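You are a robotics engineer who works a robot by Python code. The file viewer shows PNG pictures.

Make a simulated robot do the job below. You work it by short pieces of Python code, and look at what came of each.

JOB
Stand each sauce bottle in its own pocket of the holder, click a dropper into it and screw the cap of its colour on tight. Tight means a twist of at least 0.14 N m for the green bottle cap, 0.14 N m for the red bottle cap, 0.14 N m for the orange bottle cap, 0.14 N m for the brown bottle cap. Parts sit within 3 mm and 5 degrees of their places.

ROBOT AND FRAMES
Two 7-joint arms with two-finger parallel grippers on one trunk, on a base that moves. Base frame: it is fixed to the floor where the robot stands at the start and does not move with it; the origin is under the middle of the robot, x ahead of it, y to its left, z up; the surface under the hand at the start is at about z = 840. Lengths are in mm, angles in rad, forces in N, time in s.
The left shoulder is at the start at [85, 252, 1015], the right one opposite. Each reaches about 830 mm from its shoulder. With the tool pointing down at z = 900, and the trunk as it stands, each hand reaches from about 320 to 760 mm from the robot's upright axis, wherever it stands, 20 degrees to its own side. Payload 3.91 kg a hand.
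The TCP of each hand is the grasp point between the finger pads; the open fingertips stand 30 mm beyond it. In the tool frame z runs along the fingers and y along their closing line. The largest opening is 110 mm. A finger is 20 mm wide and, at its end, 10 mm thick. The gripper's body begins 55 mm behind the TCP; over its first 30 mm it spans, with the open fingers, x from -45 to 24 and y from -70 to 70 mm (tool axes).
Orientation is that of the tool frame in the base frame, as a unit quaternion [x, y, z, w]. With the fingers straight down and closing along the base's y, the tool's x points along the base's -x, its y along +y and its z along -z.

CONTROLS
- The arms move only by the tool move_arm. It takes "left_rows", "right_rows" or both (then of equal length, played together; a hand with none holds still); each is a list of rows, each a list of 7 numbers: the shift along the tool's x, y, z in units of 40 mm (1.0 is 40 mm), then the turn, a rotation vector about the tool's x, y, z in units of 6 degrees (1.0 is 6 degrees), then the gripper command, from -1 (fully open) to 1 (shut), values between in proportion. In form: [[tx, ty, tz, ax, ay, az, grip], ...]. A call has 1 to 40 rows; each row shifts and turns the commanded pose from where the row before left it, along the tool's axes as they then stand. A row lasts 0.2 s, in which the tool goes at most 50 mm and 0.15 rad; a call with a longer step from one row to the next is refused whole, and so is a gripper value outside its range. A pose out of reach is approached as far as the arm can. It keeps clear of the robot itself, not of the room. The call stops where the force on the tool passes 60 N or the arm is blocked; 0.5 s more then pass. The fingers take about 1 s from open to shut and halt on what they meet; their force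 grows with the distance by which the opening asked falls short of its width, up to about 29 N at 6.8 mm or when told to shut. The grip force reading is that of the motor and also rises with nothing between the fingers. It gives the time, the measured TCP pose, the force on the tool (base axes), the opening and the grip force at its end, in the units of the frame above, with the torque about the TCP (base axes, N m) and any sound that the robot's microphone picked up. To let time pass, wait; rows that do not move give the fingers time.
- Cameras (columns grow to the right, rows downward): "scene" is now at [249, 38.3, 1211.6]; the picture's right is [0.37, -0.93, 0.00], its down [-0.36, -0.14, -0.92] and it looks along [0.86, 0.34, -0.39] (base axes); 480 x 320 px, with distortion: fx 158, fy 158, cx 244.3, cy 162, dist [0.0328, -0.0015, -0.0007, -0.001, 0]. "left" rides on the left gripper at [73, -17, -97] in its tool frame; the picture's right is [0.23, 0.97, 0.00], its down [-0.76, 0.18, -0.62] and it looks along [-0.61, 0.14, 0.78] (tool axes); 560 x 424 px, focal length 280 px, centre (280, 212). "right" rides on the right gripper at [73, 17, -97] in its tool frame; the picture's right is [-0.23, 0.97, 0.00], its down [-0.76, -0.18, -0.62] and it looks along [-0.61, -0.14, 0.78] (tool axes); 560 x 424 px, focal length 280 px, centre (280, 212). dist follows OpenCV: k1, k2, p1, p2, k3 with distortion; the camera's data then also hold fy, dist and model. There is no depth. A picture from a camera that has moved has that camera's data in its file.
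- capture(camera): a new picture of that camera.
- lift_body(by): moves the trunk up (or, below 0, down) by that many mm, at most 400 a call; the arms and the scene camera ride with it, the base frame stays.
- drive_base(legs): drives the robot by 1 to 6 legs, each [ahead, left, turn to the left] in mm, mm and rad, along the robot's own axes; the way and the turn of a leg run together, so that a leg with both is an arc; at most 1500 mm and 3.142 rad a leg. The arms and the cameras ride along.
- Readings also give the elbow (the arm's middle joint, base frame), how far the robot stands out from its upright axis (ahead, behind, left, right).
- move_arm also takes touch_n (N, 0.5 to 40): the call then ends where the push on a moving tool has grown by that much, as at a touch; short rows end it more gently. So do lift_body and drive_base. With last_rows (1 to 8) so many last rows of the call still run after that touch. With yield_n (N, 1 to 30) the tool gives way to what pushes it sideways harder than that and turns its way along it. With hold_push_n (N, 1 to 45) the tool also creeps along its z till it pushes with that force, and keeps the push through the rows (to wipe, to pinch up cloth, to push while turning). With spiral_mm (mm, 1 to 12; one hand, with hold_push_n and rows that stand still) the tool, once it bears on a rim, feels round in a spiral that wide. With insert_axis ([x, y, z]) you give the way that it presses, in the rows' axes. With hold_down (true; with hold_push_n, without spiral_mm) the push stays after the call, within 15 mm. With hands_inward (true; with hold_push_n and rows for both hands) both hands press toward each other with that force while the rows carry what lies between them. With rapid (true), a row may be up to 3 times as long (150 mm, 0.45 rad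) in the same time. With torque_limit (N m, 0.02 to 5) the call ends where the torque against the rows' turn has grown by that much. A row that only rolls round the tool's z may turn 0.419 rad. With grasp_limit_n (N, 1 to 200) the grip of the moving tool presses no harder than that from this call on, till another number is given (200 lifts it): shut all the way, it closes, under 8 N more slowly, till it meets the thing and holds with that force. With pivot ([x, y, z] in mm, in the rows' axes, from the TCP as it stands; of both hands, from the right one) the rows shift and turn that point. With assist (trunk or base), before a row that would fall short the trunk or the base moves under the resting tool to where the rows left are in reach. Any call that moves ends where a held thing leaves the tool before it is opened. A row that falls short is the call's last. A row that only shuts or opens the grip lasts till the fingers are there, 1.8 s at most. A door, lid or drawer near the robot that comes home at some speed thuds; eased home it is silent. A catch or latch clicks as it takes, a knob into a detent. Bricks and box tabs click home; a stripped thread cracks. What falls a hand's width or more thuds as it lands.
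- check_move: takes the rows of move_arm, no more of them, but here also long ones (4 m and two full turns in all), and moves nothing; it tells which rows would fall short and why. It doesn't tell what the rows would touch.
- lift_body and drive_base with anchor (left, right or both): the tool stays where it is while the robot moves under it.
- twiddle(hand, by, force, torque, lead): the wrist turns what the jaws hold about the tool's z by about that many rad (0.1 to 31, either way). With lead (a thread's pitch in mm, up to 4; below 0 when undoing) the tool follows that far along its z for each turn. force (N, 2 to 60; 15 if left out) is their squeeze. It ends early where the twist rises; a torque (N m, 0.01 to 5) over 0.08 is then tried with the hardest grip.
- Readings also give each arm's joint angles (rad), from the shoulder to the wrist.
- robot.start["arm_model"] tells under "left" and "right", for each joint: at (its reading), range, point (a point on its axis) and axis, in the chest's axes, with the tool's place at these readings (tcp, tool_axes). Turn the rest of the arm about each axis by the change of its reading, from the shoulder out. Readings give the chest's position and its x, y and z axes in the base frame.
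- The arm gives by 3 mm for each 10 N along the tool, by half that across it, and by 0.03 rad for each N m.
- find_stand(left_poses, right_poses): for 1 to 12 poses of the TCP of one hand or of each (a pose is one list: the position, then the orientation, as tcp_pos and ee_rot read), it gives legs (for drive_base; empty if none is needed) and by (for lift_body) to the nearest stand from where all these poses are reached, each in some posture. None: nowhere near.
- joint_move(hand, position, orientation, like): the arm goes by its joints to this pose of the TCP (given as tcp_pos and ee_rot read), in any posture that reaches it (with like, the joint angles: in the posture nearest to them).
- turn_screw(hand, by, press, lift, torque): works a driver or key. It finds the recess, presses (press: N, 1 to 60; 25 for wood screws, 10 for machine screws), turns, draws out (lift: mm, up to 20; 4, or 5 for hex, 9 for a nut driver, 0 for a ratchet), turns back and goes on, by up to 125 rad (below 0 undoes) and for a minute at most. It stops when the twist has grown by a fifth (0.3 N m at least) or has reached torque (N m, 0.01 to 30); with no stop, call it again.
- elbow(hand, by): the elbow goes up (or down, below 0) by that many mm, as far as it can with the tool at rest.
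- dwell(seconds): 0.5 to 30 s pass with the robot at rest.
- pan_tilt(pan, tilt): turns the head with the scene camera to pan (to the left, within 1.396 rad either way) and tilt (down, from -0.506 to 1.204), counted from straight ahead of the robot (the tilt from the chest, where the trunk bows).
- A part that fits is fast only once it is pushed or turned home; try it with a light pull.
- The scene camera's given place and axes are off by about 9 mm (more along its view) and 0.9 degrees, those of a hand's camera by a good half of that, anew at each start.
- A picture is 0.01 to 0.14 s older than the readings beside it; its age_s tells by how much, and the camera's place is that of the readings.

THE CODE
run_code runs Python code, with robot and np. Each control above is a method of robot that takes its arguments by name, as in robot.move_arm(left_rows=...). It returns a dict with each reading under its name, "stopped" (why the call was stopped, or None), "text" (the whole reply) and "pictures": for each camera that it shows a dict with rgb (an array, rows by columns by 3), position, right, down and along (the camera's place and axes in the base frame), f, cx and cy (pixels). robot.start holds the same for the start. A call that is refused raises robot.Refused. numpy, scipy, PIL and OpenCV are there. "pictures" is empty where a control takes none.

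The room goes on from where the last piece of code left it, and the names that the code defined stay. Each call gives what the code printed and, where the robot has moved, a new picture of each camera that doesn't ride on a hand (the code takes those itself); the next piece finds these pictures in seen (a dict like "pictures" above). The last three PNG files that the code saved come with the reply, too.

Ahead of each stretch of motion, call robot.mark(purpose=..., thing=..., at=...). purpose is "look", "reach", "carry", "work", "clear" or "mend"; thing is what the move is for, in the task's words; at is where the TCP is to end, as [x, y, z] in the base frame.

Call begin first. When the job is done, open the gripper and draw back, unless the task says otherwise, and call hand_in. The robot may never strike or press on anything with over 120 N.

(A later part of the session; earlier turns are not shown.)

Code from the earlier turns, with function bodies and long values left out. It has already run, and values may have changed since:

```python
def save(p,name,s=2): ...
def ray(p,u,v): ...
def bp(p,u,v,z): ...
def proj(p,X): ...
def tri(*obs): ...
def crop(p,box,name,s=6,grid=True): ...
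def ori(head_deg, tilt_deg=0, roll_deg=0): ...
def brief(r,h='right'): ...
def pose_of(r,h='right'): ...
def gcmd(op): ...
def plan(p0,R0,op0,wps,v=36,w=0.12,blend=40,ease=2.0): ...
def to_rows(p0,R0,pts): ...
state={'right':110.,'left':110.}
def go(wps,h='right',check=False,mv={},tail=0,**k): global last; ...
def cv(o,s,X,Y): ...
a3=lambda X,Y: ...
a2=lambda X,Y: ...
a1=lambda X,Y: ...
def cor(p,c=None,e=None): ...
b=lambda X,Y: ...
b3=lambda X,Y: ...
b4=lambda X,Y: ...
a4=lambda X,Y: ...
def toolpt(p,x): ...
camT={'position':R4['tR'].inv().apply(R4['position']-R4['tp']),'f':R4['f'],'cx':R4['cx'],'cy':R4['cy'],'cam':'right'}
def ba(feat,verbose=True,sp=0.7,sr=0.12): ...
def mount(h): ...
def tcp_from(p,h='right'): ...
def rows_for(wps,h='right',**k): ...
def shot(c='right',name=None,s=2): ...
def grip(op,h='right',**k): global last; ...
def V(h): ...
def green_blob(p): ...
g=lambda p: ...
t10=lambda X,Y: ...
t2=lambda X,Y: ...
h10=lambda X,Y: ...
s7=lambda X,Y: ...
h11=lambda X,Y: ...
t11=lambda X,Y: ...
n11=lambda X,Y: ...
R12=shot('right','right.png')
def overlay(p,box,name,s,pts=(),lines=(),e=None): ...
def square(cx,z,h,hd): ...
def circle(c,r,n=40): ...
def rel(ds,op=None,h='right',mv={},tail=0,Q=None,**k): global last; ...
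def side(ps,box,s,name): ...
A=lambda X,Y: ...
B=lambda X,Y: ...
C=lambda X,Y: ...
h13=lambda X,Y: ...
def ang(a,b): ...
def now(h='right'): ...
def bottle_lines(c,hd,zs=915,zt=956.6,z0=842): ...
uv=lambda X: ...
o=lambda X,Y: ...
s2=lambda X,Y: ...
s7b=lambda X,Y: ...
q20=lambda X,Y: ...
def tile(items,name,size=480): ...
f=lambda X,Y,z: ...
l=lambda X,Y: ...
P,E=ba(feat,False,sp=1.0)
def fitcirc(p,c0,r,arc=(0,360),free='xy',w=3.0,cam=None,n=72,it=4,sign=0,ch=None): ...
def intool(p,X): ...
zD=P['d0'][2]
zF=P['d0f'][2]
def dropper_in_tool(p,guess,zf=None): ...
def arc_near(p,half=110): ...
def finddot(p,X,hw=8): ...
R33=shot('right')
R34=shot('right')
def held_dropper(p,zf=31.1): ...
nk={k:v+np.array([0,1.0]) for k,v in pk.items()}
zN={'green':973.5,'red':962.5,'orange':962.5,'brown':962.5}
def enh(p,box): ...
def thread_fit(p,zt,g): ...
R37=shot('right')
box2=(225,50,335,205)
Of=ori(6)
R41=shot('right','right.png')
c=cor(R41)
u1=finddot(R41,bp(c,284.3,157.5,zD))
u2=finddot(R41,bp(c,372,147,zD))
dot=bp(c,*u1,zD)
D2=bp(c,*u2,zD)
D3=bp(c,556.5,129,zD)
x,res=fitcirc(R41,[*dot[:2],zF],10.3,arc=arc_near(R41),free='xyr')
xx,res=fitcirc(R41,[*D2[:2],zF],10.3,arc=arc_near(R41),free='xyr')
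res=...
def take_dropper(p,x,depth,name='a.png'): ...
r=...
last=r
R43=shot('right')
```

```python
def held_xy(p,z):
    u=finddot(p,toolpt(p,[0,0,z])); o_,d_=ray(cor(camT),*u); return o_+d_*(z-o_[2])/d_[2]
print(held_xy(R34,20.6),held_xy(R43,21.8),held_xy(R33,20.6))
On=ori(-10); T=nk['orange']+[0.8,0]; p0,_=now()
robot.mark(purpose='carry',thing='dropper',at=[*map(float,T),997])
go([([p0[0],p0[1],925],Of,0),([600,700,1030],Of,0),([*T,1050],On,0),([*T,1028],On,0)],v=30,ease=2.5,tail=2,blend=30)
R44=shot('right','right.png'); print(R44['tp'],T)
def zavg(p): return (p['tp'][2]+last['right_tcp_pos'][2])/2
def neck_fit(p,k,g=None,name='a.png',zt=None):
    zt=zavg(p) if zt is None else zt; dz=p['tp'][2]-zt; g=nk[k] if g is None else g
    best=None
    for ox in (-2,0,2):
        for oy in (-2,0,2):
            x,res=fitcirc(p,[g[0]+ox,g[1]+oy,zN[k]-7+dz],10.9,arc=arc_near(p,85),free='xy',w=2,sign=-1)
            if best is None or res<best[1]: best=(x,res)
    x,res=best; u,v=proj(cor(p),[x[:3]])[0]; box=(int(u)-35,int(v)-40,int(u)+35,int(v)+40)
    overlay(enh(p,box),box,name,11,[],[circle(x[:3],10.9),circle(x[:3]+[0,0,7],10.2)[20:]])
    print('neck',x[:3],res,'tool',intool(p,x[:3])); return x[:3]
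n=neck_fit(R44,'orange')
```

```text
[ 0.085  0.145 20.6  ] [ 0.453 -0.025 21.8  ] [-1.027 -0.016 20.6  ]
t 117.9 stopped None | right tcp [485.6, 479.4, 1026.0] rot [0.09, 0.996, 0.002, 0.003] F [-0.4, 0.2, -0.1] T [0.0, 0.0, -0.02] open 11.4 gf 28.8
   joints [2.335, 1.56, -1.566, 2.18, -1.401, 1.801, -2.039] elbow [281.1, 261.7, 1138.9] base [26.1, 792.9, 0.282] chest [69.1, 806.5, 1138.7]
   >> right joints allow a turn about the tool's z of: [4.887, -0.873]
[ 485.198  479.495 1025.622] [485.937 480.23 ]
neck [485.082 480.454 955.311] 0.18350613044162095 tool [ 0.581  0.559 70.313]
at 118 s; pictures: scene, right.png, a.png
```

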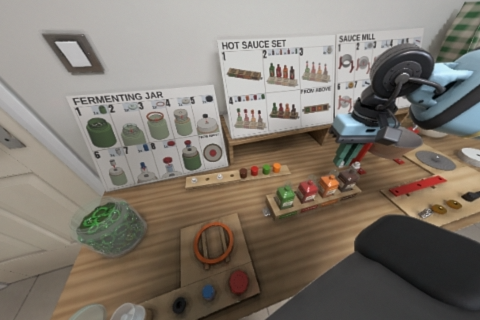

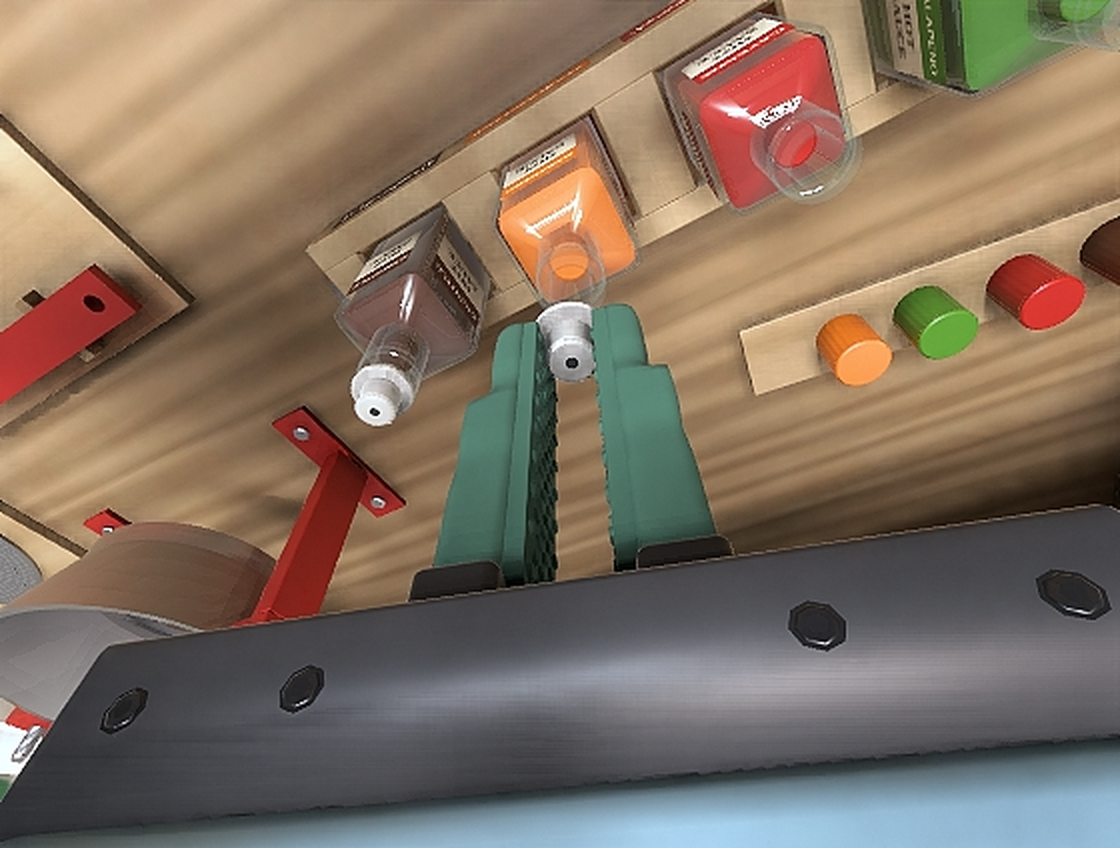

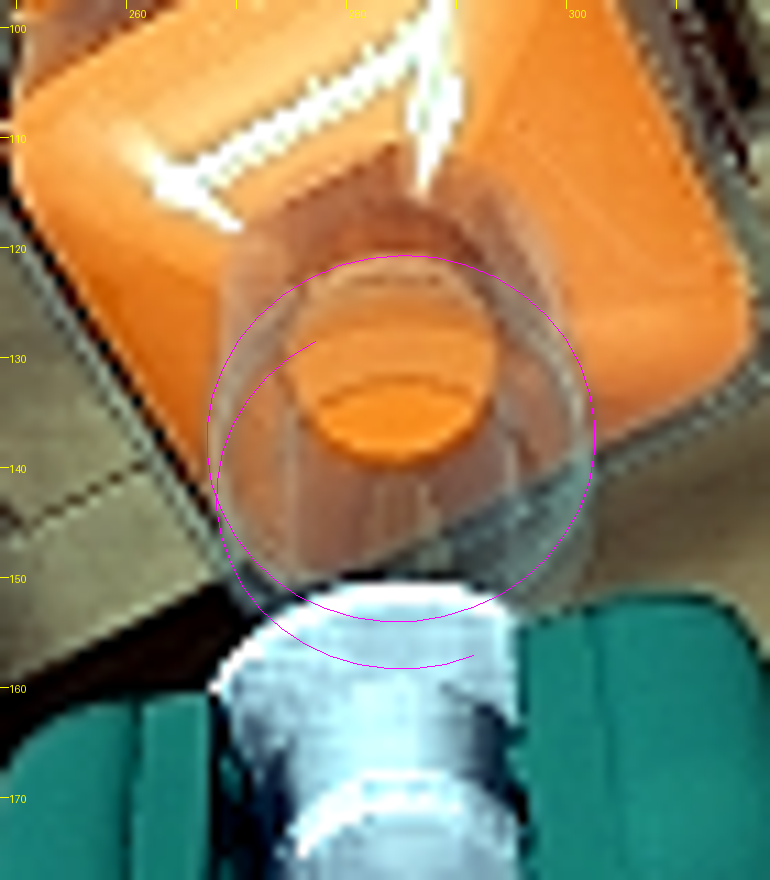

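```python
ref=thread_fit(R37,996.9,toolpt(R37,[0,0,41])); print('seated ring',ref[1:], 'held',held_xy(R34,20.6))
bias=ref[2][:2]-held_xy(R34,20.6)[:2]; print('bias',bias)
def insert_dropper(p,n,hz,k):
    global last
    h=held_xy(p,hz); plug=toolpt(p,[h[0]+bias[0]*0.7,h[1]+bias[1]*0.7,hz+19]); d=np.r_[n[:2]-plug[:2],0]; print('shift',d)
    drop=plug[2]-(n[2]+7)
    robot.mark(purpose='carry',thing='dropper',at=[float(nk[k][0]),float(nk[k][1]),float(zN[k]+hz+14)])
    rel([d+[0,0,-drop*0.5],d+[0,0,-drop-9]],v=4,ease=1,blend=4,mv=dict(touch_n=4))
    q=shot('right'); print('at touch',zavg(q))
    robot.mark(purpose='work',thing='dropper',at=[float(nk[k][0]),float(nk[k][1]),float(zN[k]+hz+14)])
    r=robot.move_arm(right_rows=[[0,0,0,0,0,0,1]]*8,hold_push_n=25,spiral_mm=2.5); last=r; brief(r)
    q2=shot('right'); print('after',zavg(q2)); box=(245,105,325,205); side([enh(q,box),enh(q2,box)],box,9,'a.png'); return q,q2
R45,R46=insert_dropper(R44,n,21.8,'orange')
```

```text
seated ring (0.3544415585595194, array([ 0.389, -0.152, 41.398])) held [ 0.085  0.145 20.6  ]
bias [ 0.304 -0.297]
shift [0.363 0.898 0.   ]
t 120.3 stopped stopped in row 9 (right hand): the force on the tool changed by as much as was asked; the commanded pose now lies on the row's line, as far along as the tool got | right tcp [485.3, 480.9, 997.9] rot [0.089, 0.996, 0.001, 0.001] F [-1.0, -1.1, 0.5] T [-0.04, 0.05, -0.02] open 11.4 gf 29.1
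   joints [2.274, 1.576, -1.597, 2.201, -1.456, 1.728, -2.046] elbow [276.0, 257.3, 1133.3] base [26.2, 792.9, 0.282] chest [69.2, 806.5, 1138.6]
   >> right joints allow a turn about the tool's z of: [5.061, -0.873]
   >> heard: snap
   >> stopped in row 9 (right hand): the force on the tool changed by as much as was asked; the commanded pose now lies on the row's line, as far along as the tool got
at touch 997.8550103906414
t 137.3 stopped None | right tcp [487.8, 481.6, 996.8] rot [0.081, 0.997, 0.002, 0.003] F [-1.3, 0.4, 6.6] T [0.02, 0.05, -0.03] open 11.4 gf 29.0
   joints [2.173, 1.573, -1.501, 2.194, -1.457, 1.721, -2.063] elbow [279.6, 256.0, 1136.5] base [26.1, 792.9, 0.282] chest [68.8, 806.9, 1138.7]
   >> right joints allow a turn about the tool's z of: [5.061, -0.873]
   >> the right tool went since the first touch: [1.8, 0.7, -0.6]
after 997.1825336091144
at 137 s; pictures: scene, a.png
```

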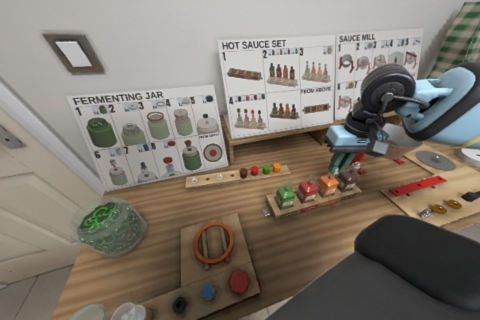

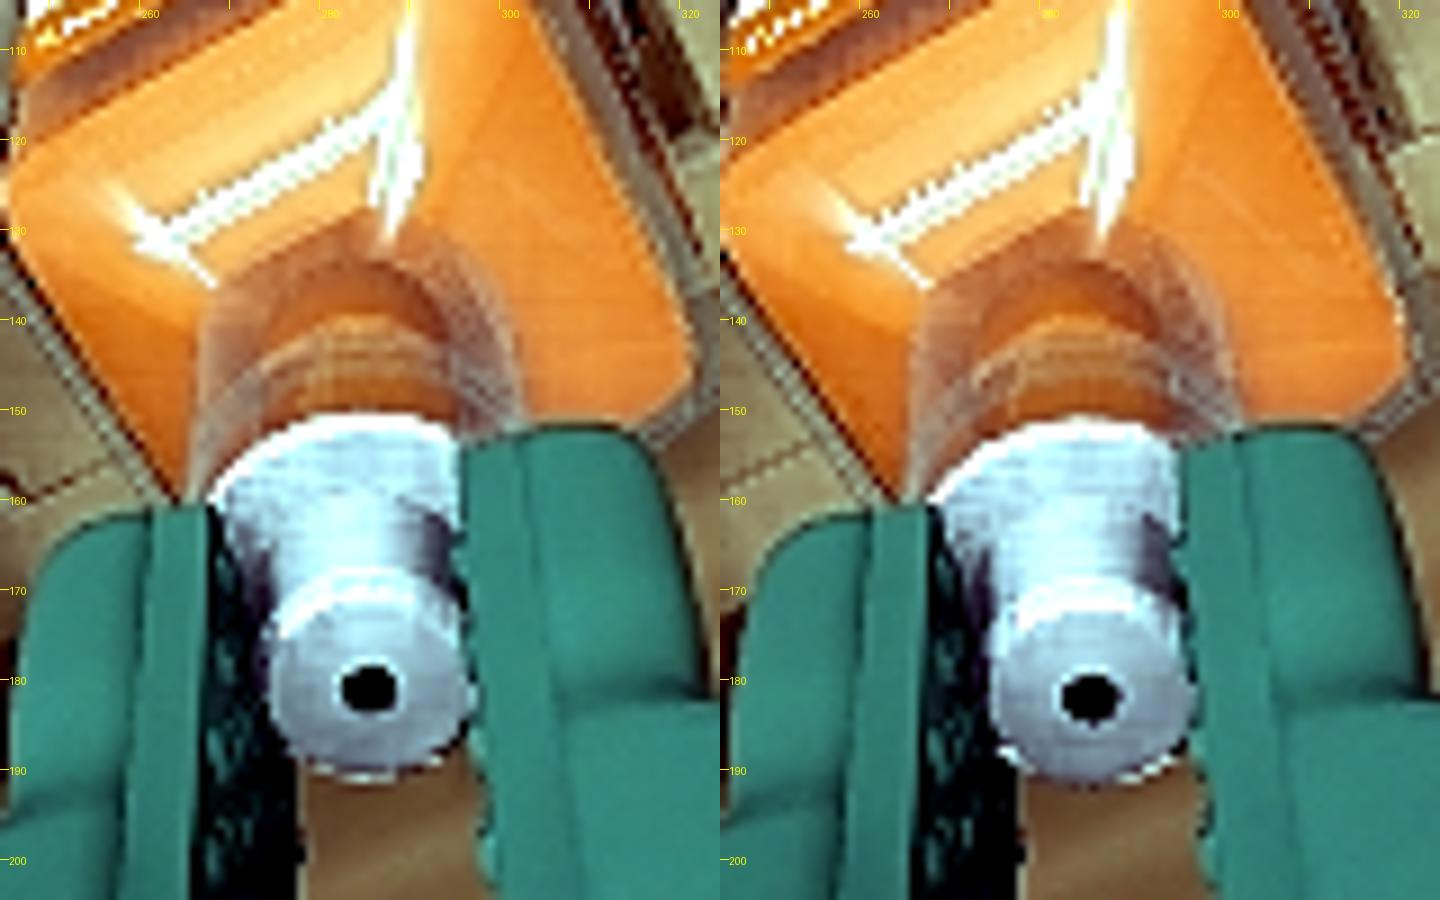

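```python
robot.mark(purpose='work',thing='dropper',at=[485.3,481,1002])
rel([[-1.8,-0.7,6]],v=3,ease=1,tail=2)
R47=shot('right'); print(R47['tp']); side([R45,R47],box2,7,'a.png')
```

```text
t 138.5 stopped None | right tcp [487.0, 479.7, 999.3] rot [0.089, 0.996, 0.005, 0.003] F [0.3, 0.8, -2.2] T [0.08, 0.03, 0.0] open 11.4 gf 28.9
   joints [2.175, 1.578, -1.492, 2.197, -1.45, 1.728, -2.053] elbow [278.9, 257.3, 1133.3] base [26.1, 792.9, 0.282] chest [69.3, 806.5, 1138.7]
   >> right joints allow a turn about the tool's z of: [5.061, -0.873]
[ 487.005  479.376 1000.442]
at 139 s; pictures: scene, a.png
```

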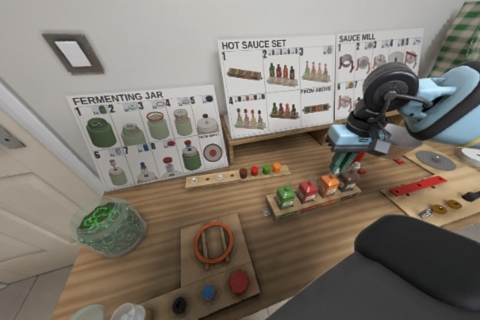

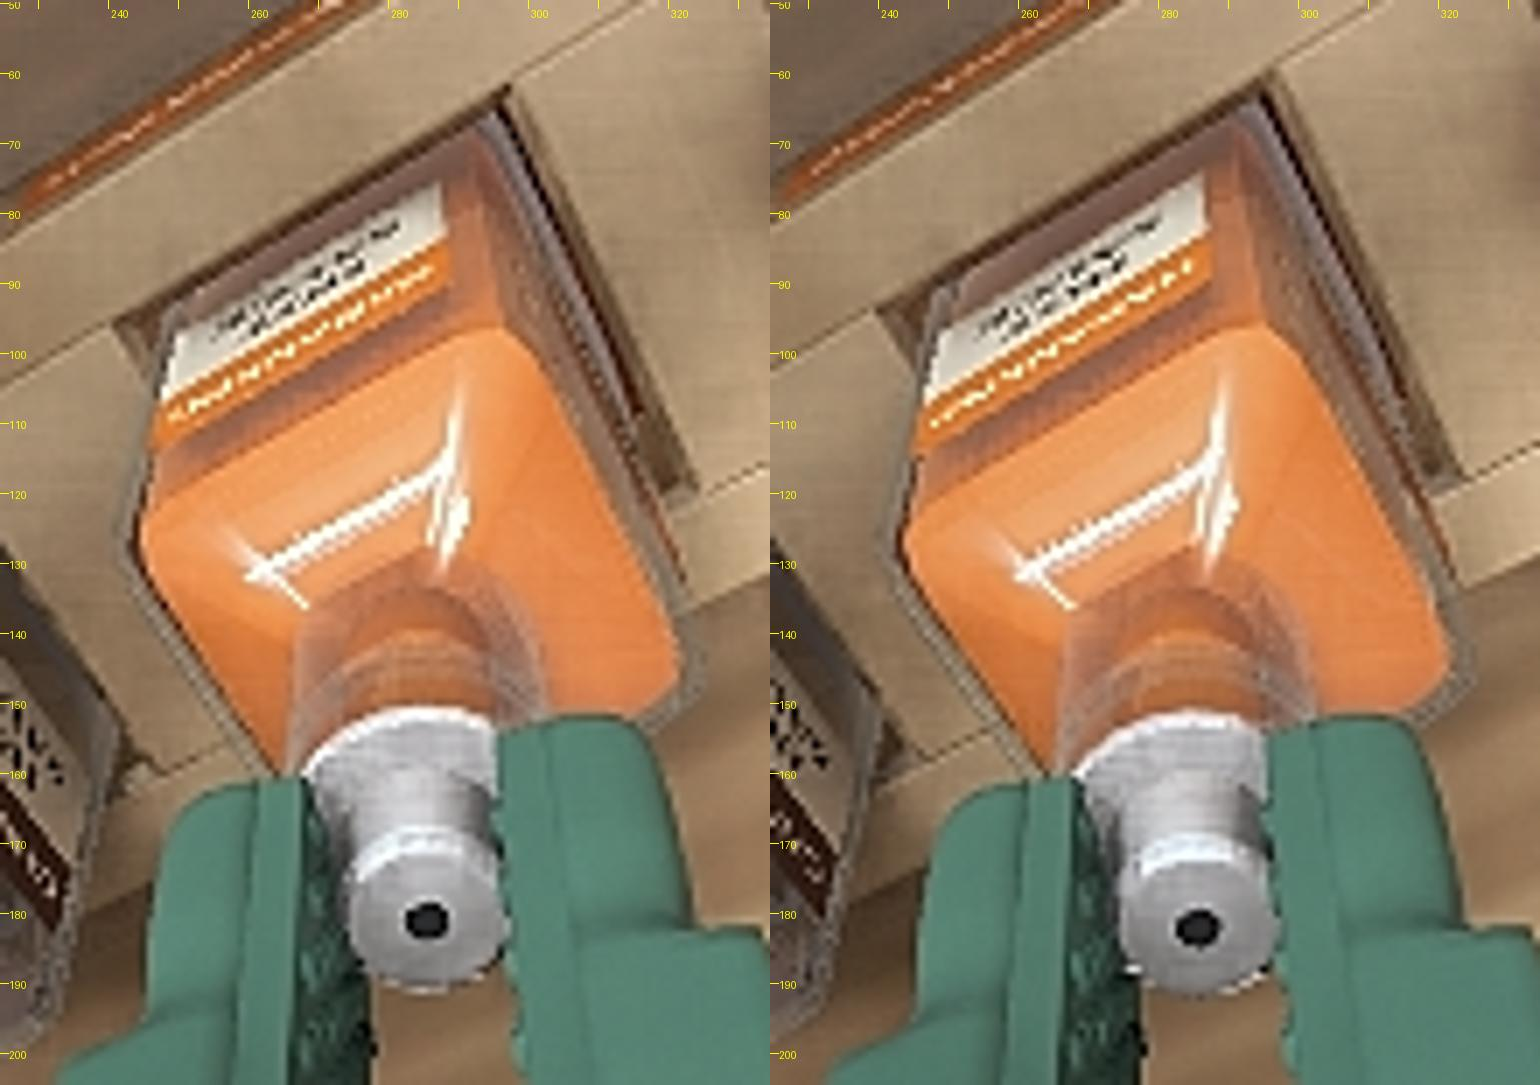

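```python
def set_release(dz=3.0,op=22,thing='dropper'):
    global last
    p0,_=now(); robot.mark(purpose='work',thing=thing,at=[float(p0[0]),float(p0[1]),float(p0[2]-dz)])
    rel([[0,0,-dz]],v=3,ease=1)
    robot.mark(purpose='clear',thing=thing,at=[float(p0[0]),float(p0[1]),float(p0[2]+35)])
    grip(op)
set_release()
D2=np.array([625.7,808.6]); p0,_=now()
wp=[([p0[0],p0[1],1040],On,22),([*(D2-[30,50]),1025],Of,22),([*D2,955],Of,22),([*D2,912],Of,22)]
robot.mark(purpose='reach',thing='dropper',at=[*map(float,D2),888])
go(wp,v=32,tail=2,blend=22)
R48=shot('right','right.png'); print(R48['tp'])
def see_dropper(p,g,zf=855.3):
    dz=p['tp'][2]-zavg(p); c=cor(p); u=finddot(p,[g[0],g[1],zf+10.5+dz],hw=9); dot=bp(c,*u,zf+10.5+dz)
    x,res=fitcirc(p,[*dot[:2],zf+dz],10.3,arc=arc_near(p),free='xyr'); print('dot',dot,'flange',x,res,'tool',intool(p,x[:3]))
    overlay(p,(245,110,325,190),'b.png',8,[dot],[circle(x[:3],x[3])]); return (x[:3]+dot)/2
x=see_dropper(R48,D2)
```

```text
t 139.1 stopped None | right tcp [487.0, 480.9, 997.9] rot [0.088, 0.996, 0.005, 0.002] F [0.0, -0.6, -1.4] T [0.02, -0.02, -0.02] open 11.4 gf 29.1
   joints [2.169, 1.578, -1.496, 2.197, -1.456, 1.721, -2.053] elbow [278.9, 257.3, 1133.3] base [26.1, 792.9, 0.282] chest [69.3, 806.5, 1138.7]
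   >> right joints allow a turn about the tool's z of: [5.061, -0.873]
t 139.6 stopped None | right tcp [487.0, 480.8, 998.0] rot [0.088, 0.996, 0.005, 0.003] F [0.5, 0.3, 0.4] T [0.0, -0.01, 0.04] open 21.5 gf 0.0
   joints [2.169, 1.578, -1.494, 2.197, -1.456, 1.721, -2.053] elbow [278.9, 257.3, 1133.3] base [26.1, 792.9, 0.282] chest [69.2, 806.5, 1138.7]
   >> right joints allow a turn about the tool's z of: [5.061, -0.873]
t 143.5 stopped None | right tcp [624.8, 807.7, 909.7] rot [-0.053, 0.999, -0.003, -0.003] F [-0.2, -0.4, 0.0] T [-0.01, 0.0, -0.01] open 21.5 gf 0.0
   joints [2.018, 0.487, -1.597, 1.412, -1.592, 1.531, -2.039] elbow [490.1, 534.4, 1112.9] base [26.1, 792.9, 0.282] chest [70.1, 806.9, 1135.6]
   >> right joints allow a turn about the tool's z of: [5.061, -0.873]
[624.882 806.905 910.102]
dot [624.794 806.63  866.001] flange [624.835 806.466 855.501  10.322] 0.09523122174954199 tool [-0.343 -0.164 54.601]
at 144 s; pictures: scene, right.png, b.png
```

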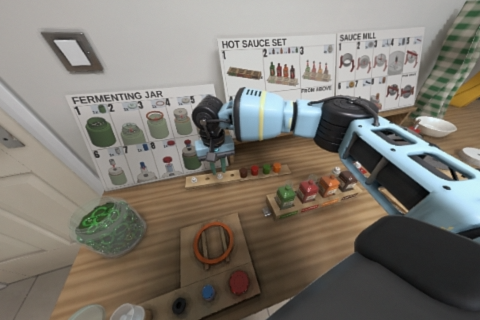

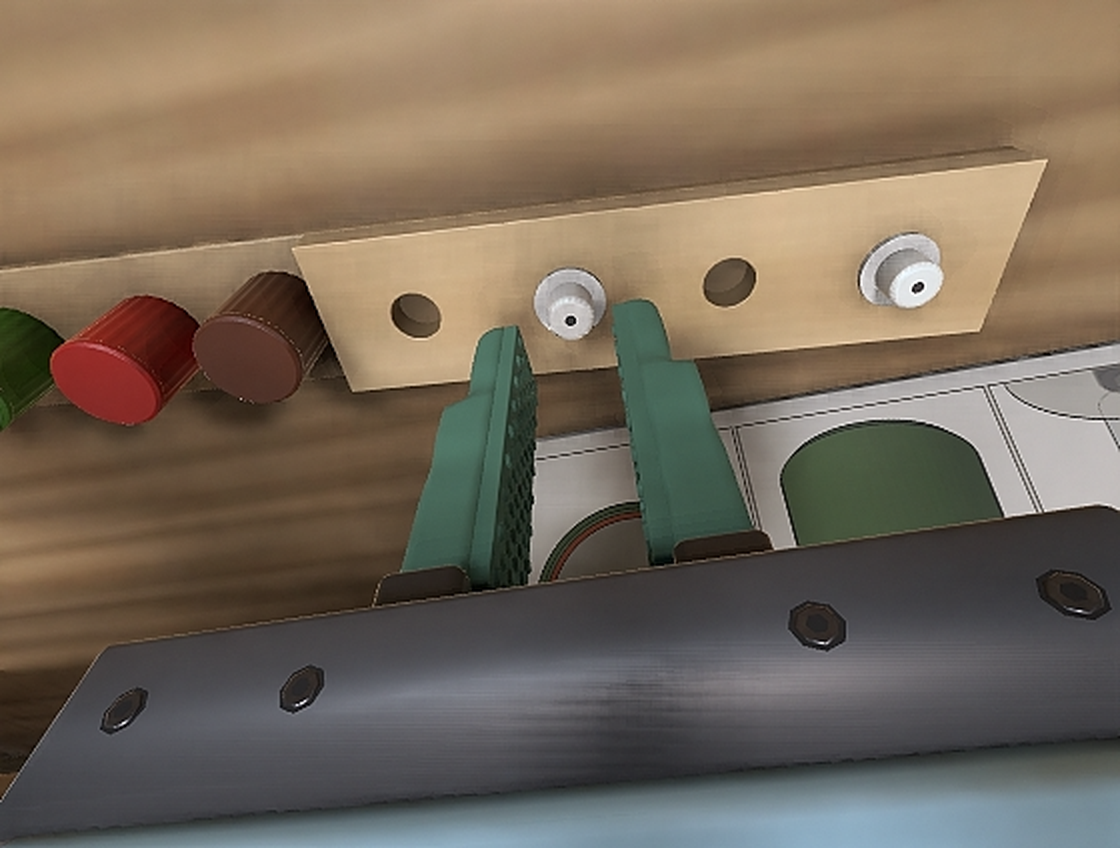

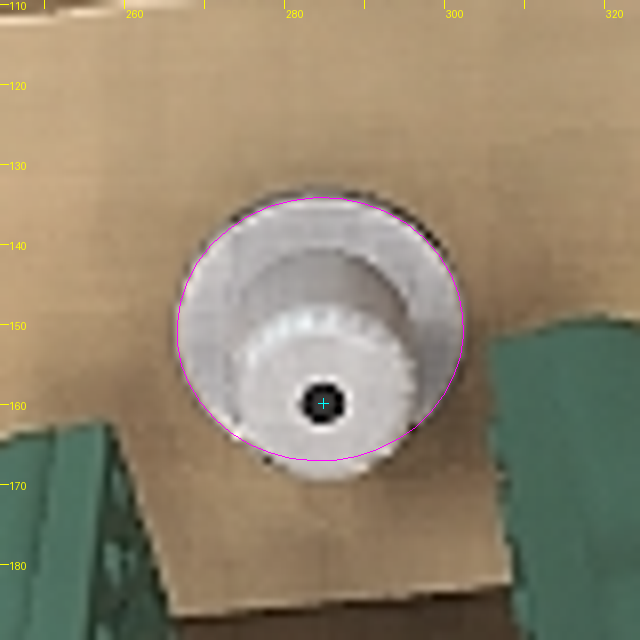

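```python
D3=bp(cor(R48),*finddot(R48,bp(cor(R48),459,144,866)),866); print('D3',D3)
R49,R50=take_dropper(R48,x,21.6)
```

```text
D3 [625.506 897.982 866.   ]
move [  0.118  -0.213 -21.6  ]
t 144.9 stopped None | right tcp [625.5, 806.7, 886.7] rot [-0.053, 0.999, -0.003, -0.003] F [1.1, 0.7, 0.5] T [-0.01, 0.01, 0.01] open 21.5 gf 0.1
   joints [1.981, 0.483, -1.611, 1.405, -1.618, 1.496, -2.04] elbow [491.4, 532.3, 1101.5] base [26.1, 792.9, 0.282] chest [70.1, 806.9, 1135.6]
   >> right joints allow a turn about the tool's z of: [5.061, -0.873]
before [-0.44  -0.145 31.1   10.4  ] 0.11366900657944094
t 145.5 stopped None | right tcp [625.4, 806.6, 886.6] rot [-0.053, 0.999, -0.003, -0.003] F [-0.6, -0.4, -0.9] T [0.01, -0.01, -0.01] open 18.7 gf 28.4
   joints [1.981, 0.483, -1.611, 1.405, -1.618, 1.496, -2.04] elbow [491.4, 532.3, 1101.5] base [26.1, 792.9, 0.282] chest [70.1, 806.9, 1135.6]
   >> right joints allow a turn about the tool's z of: [5.061, -0.873]
held (array([-0.842, -0.151, 31.1  , 10.4  ]), 0.21257962996651222) (np.float64(285.94524669073405), np.float64(184.5066185318893)) (np.float64(286.0893970893971), np.float64(182.95530145530145))
at 146 s; pictures: scene, a.png
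```

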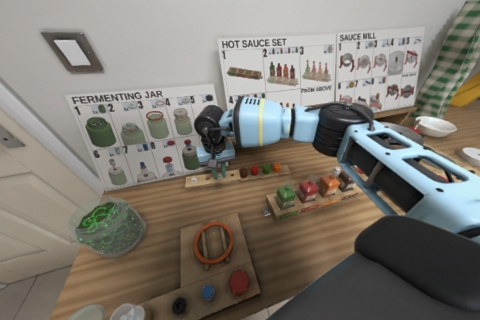

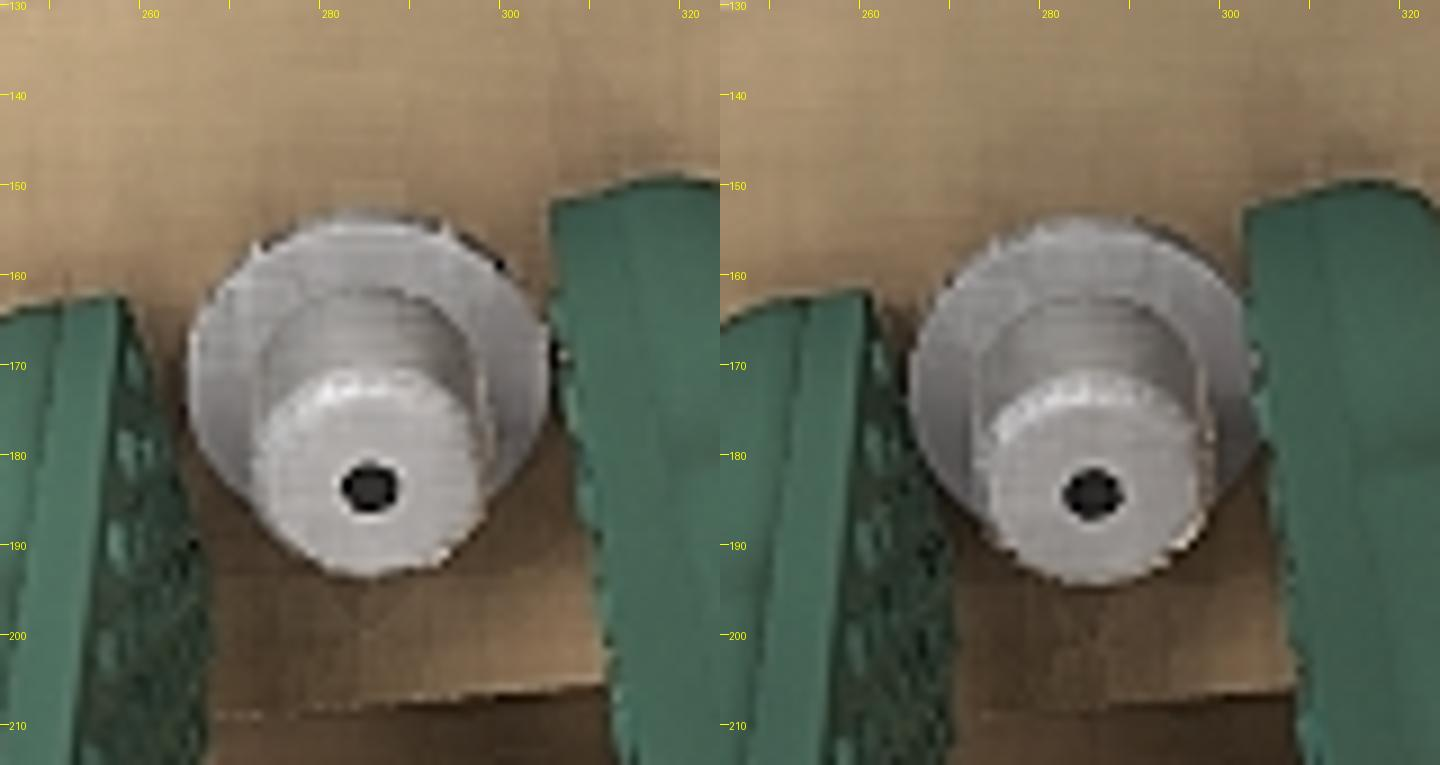

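```python
robot.mark(purpose='mend',thing='dropper',at=[625.5,807,889.3])
r=robot.move_arm(right_rows=[[0,0,0,0,0,0,gcmd(23)],[0,0,-2.6/40,0,0,0,gcmd(23)],[0,0,0,0,0,0,gcmd(22)],[0,0,0,0,0,0,1]]); last=r; state['right']=0; brief(r)
R50=shot('right'); side([R43,R50],(245,130,325,215),9,'a.png'); print(R50['tp'],held_xy(R50,22))
```

```text
t 146.9 stopped None | right tcp [623.4, 806.5, 889.5] rot [-0.053, 0.999, -0.003, -0.002] F [0.7, -0.5, -0.2] T [-0.01, 0.02, 0.01] open 11.7 gf 28.8
   joints [1.986, 0.485, -1.607, 1.407, -1.616, 1.501, -2.039] elbow [489.9, 530.3, 1104.0] base [26.1, 792.9, 0.282] chest [70.1, 806.9, 1135.6]
   >> right joints allow a turn about the tool's z of: [5.061, -0.873]
[625.832 807.114 889.535] [ 0.45   0.137 22.   ]
at 147 s; pictures: scene, a.png
```

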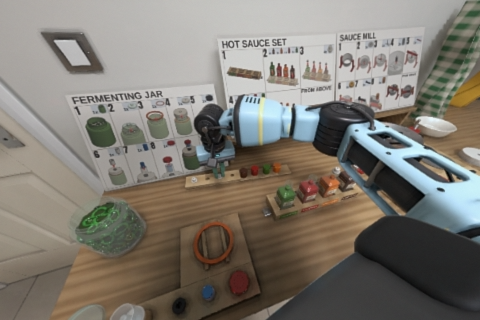

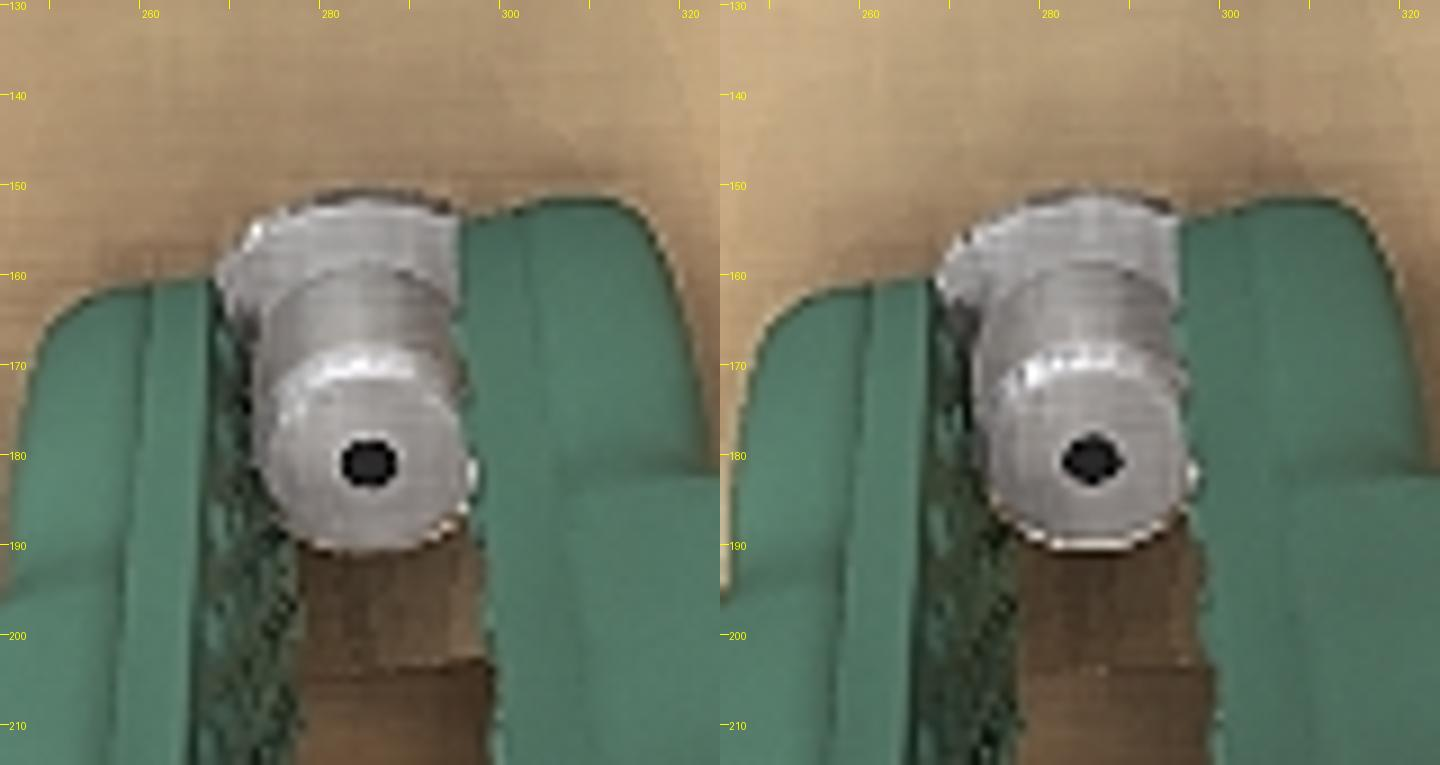

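```python
On=ori(0); T=nk['red']+[0.8,0]; p0,_=now()
robot.mark(purpose='carry',thing='dropper',at=[*map(float,T),997])
go([([p0[0],p0[1],925],Of,0),([595,740,1035],Of,0),([*T,1050],On,0),([*T,1028],On,0)],v=30,ease=2.5,tail=2,blend=30)
R51=shot('right','right.png'); print(R51['tp'],T)
n=neck_fit(R51,'red')
```

```text
t 150.8 stopped None | right tcp [480.3, 551.1, 1027.2] rot [-0.001, 1.0, -0.002, 0.0] F [-0.3, 0.6, -0.3] T [-0.03, 0.0, -0.02] open 11.6 gf 29.2
   joints [2.189, 1.374, -1.419, 2.238, -1.368, 1.782, -1.972] elbow [335.4, 287.8, 1148.5] base [26.1, 792.9, 0.282] chest [69.3, 806.8, 1139.4]
   >> right joints allow a turn about the tool's z of: [4.887, -1.047]
[ 479.644  551.823 1028.572] [478.669 552.415]
neck [478.216 552.747 956.186] 0.2372667041553294 tool [ 1.353  1.119 72.384]
at 151 s; pictures: scene, right.png, a.png
```

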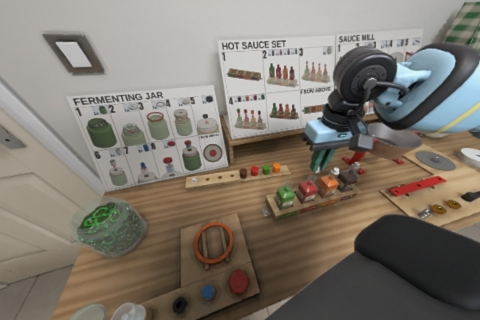

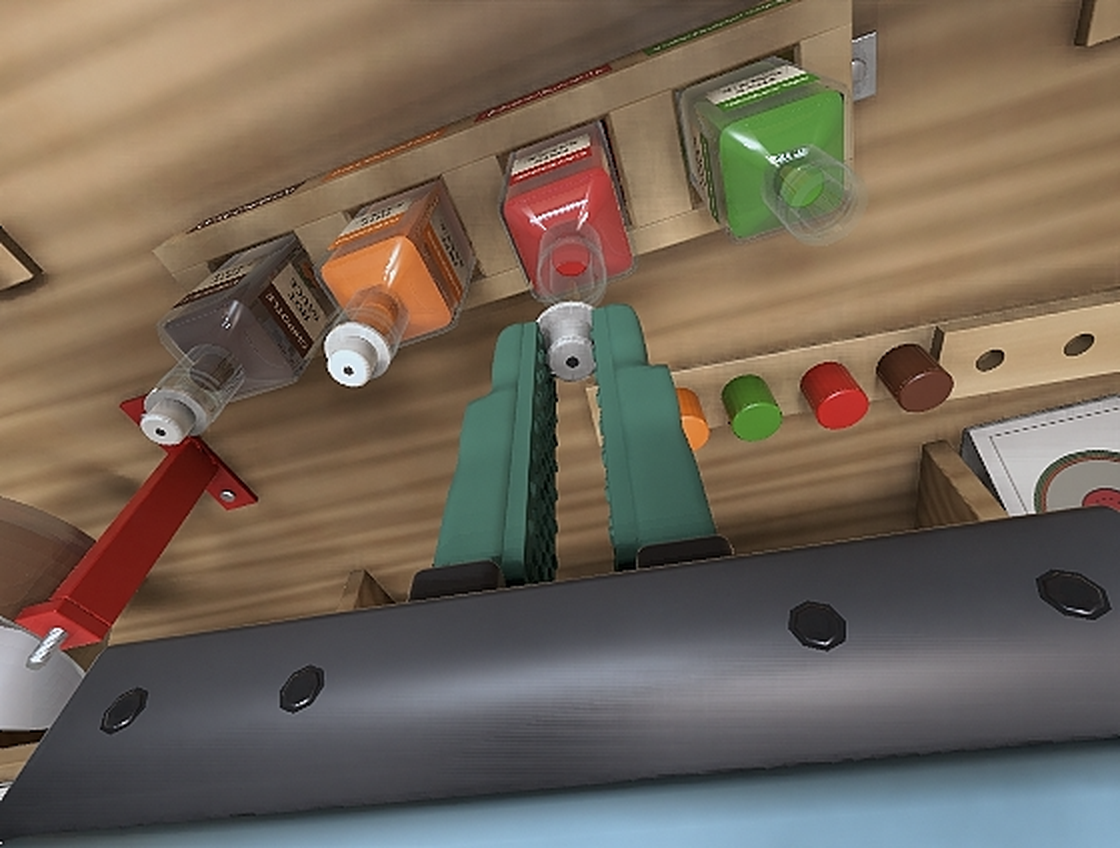

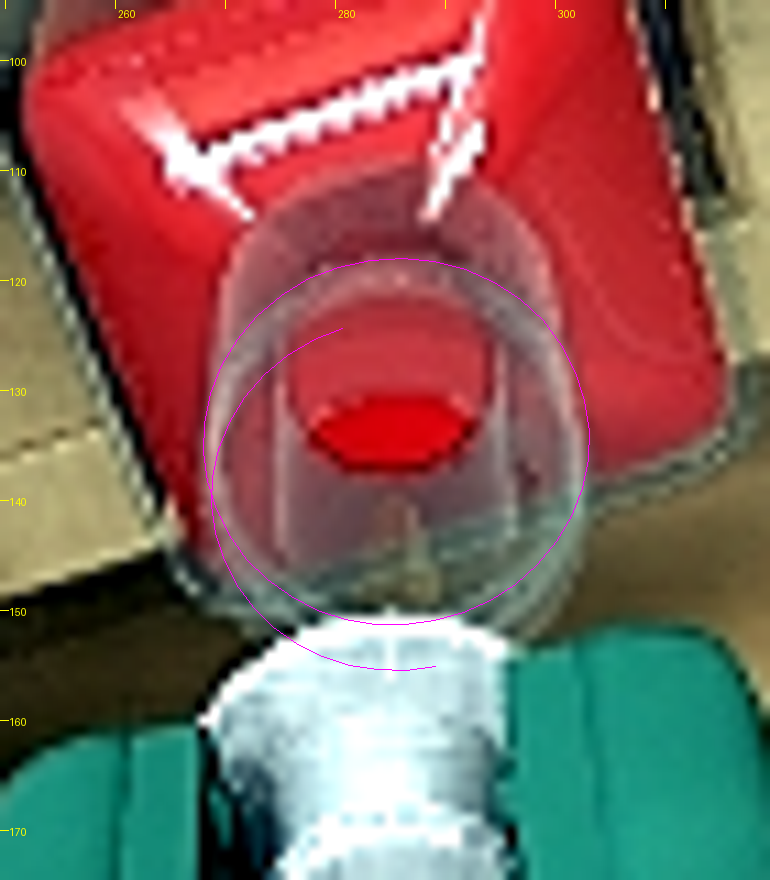

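```python
def insert_dropper(p,n,hz,k):
    h=held_xy(p,hz); plug=toolpt(p,[h[0]+bias[0]*0.7,h[1]+bias[1]*0.7,hz+19]); d=np.r_[n[:2]-plug[:2],0]; print('shift',d)
    drop=plug[2]-(n[2]+7)
    robot.mark(purpose='work',thing='dropper',at=[float(nk[k][0]),float(nk[k][1]),float(zN[k]+hz+14)])
    r=rel([d+[0,0,-drop*0.5],d+[0,0,-drop-12]],v=4,ease=1,blend=4,mv=dict(touch_n=10))
    q=shot('right'); print('at touch',zavg(q)); box=(245,105,325,205); side([enh(R45,box),enh(q,box)],box,9,'a.png'); return q,'snap' in r['text']
R52,ok=insert_dropper(R51,n,22,'red'); print(ok)
```

```text
shift [-0.69   1.163  0.   ]
t 153.6 stopped stopped in row 11 (right hand): the force on the tool changed by as much as was asked; the commanded pose now lies on the row's line, as far along as the tool got | right tcp [477.7, 554.6, 999.3] rot [-0.001, 1.0, -0.002, 0.0] F [0.4, -0.9, 1.0] T [-0.02, 0.03, -0.02] open 11.6 gf 29.3
   joints [2.119, 1.386, -1.443, 2.265, -1.433, 1.717, -1.969] elbow [332.8, 285.0, 1144.8] base [26.1, 792.9, 0.282] chest [69.1, 806.9, 1139.3]
   >> right joints allow a turn about the tool's z of: [4.887, -1.047]
   >> heard: snap
   >> stopped in row 11 (right hand): the force on the tool changed by as much as was asked; the commanded pose now lies on the row's line, as far along as the tool got
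at touch 999.4330575006436
True
at 154 s; pictures: scene, a.png
```

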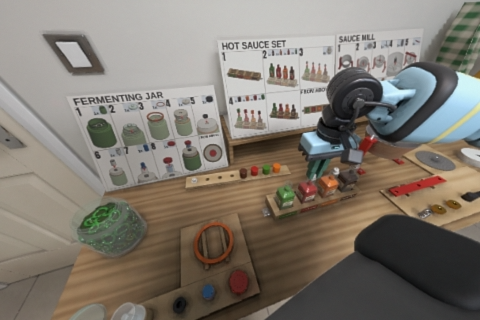

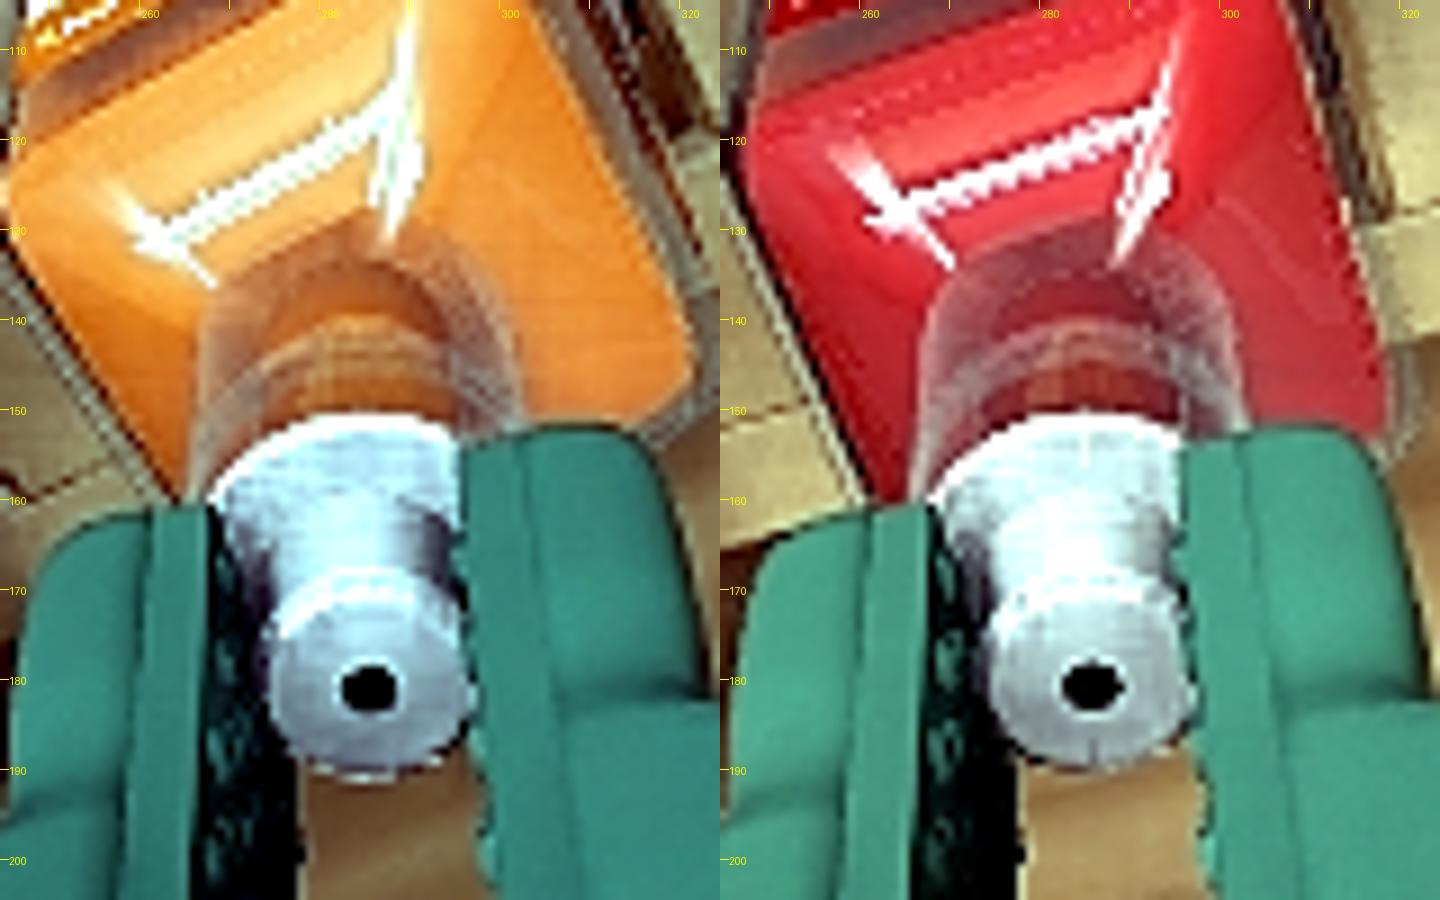

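```python
robot.mark(purpose='work',thing='dropper',at=[478,553.5,1003])
rel([[0,0,4.5]],v=3,ease=1,tail=2)
R53=shot('right'); print(R53['tp']); side([R52,R53],box2,7,'a.png')
crop(R51,(350,55,445,135),'b.png',10)
```

```text
t 154.7 stopped None | right tcp [478.2, 554.8, 1001.8] rot [-0.001, 1.0, -0.002, 0.0] F [-0.3, 1.1, -2.1] T [0.0, -0.05, 0.03] open 11.6 gf 29.1
   joints [2.124, 1.384, -1.438, 2.264, -1.428, 1.723, -1.967] elbow [332.8, 285.0, 1144.8] base [26.1, 792.9, 0.282] chest [69.5, 806.8, 1139.4]
   >> right joints allow a turn about the tool's z of: [4.887, -1.047]
[ 478.762  554.746 1002.331]
at 155 s; pictures: scene, a.png, b.png
```

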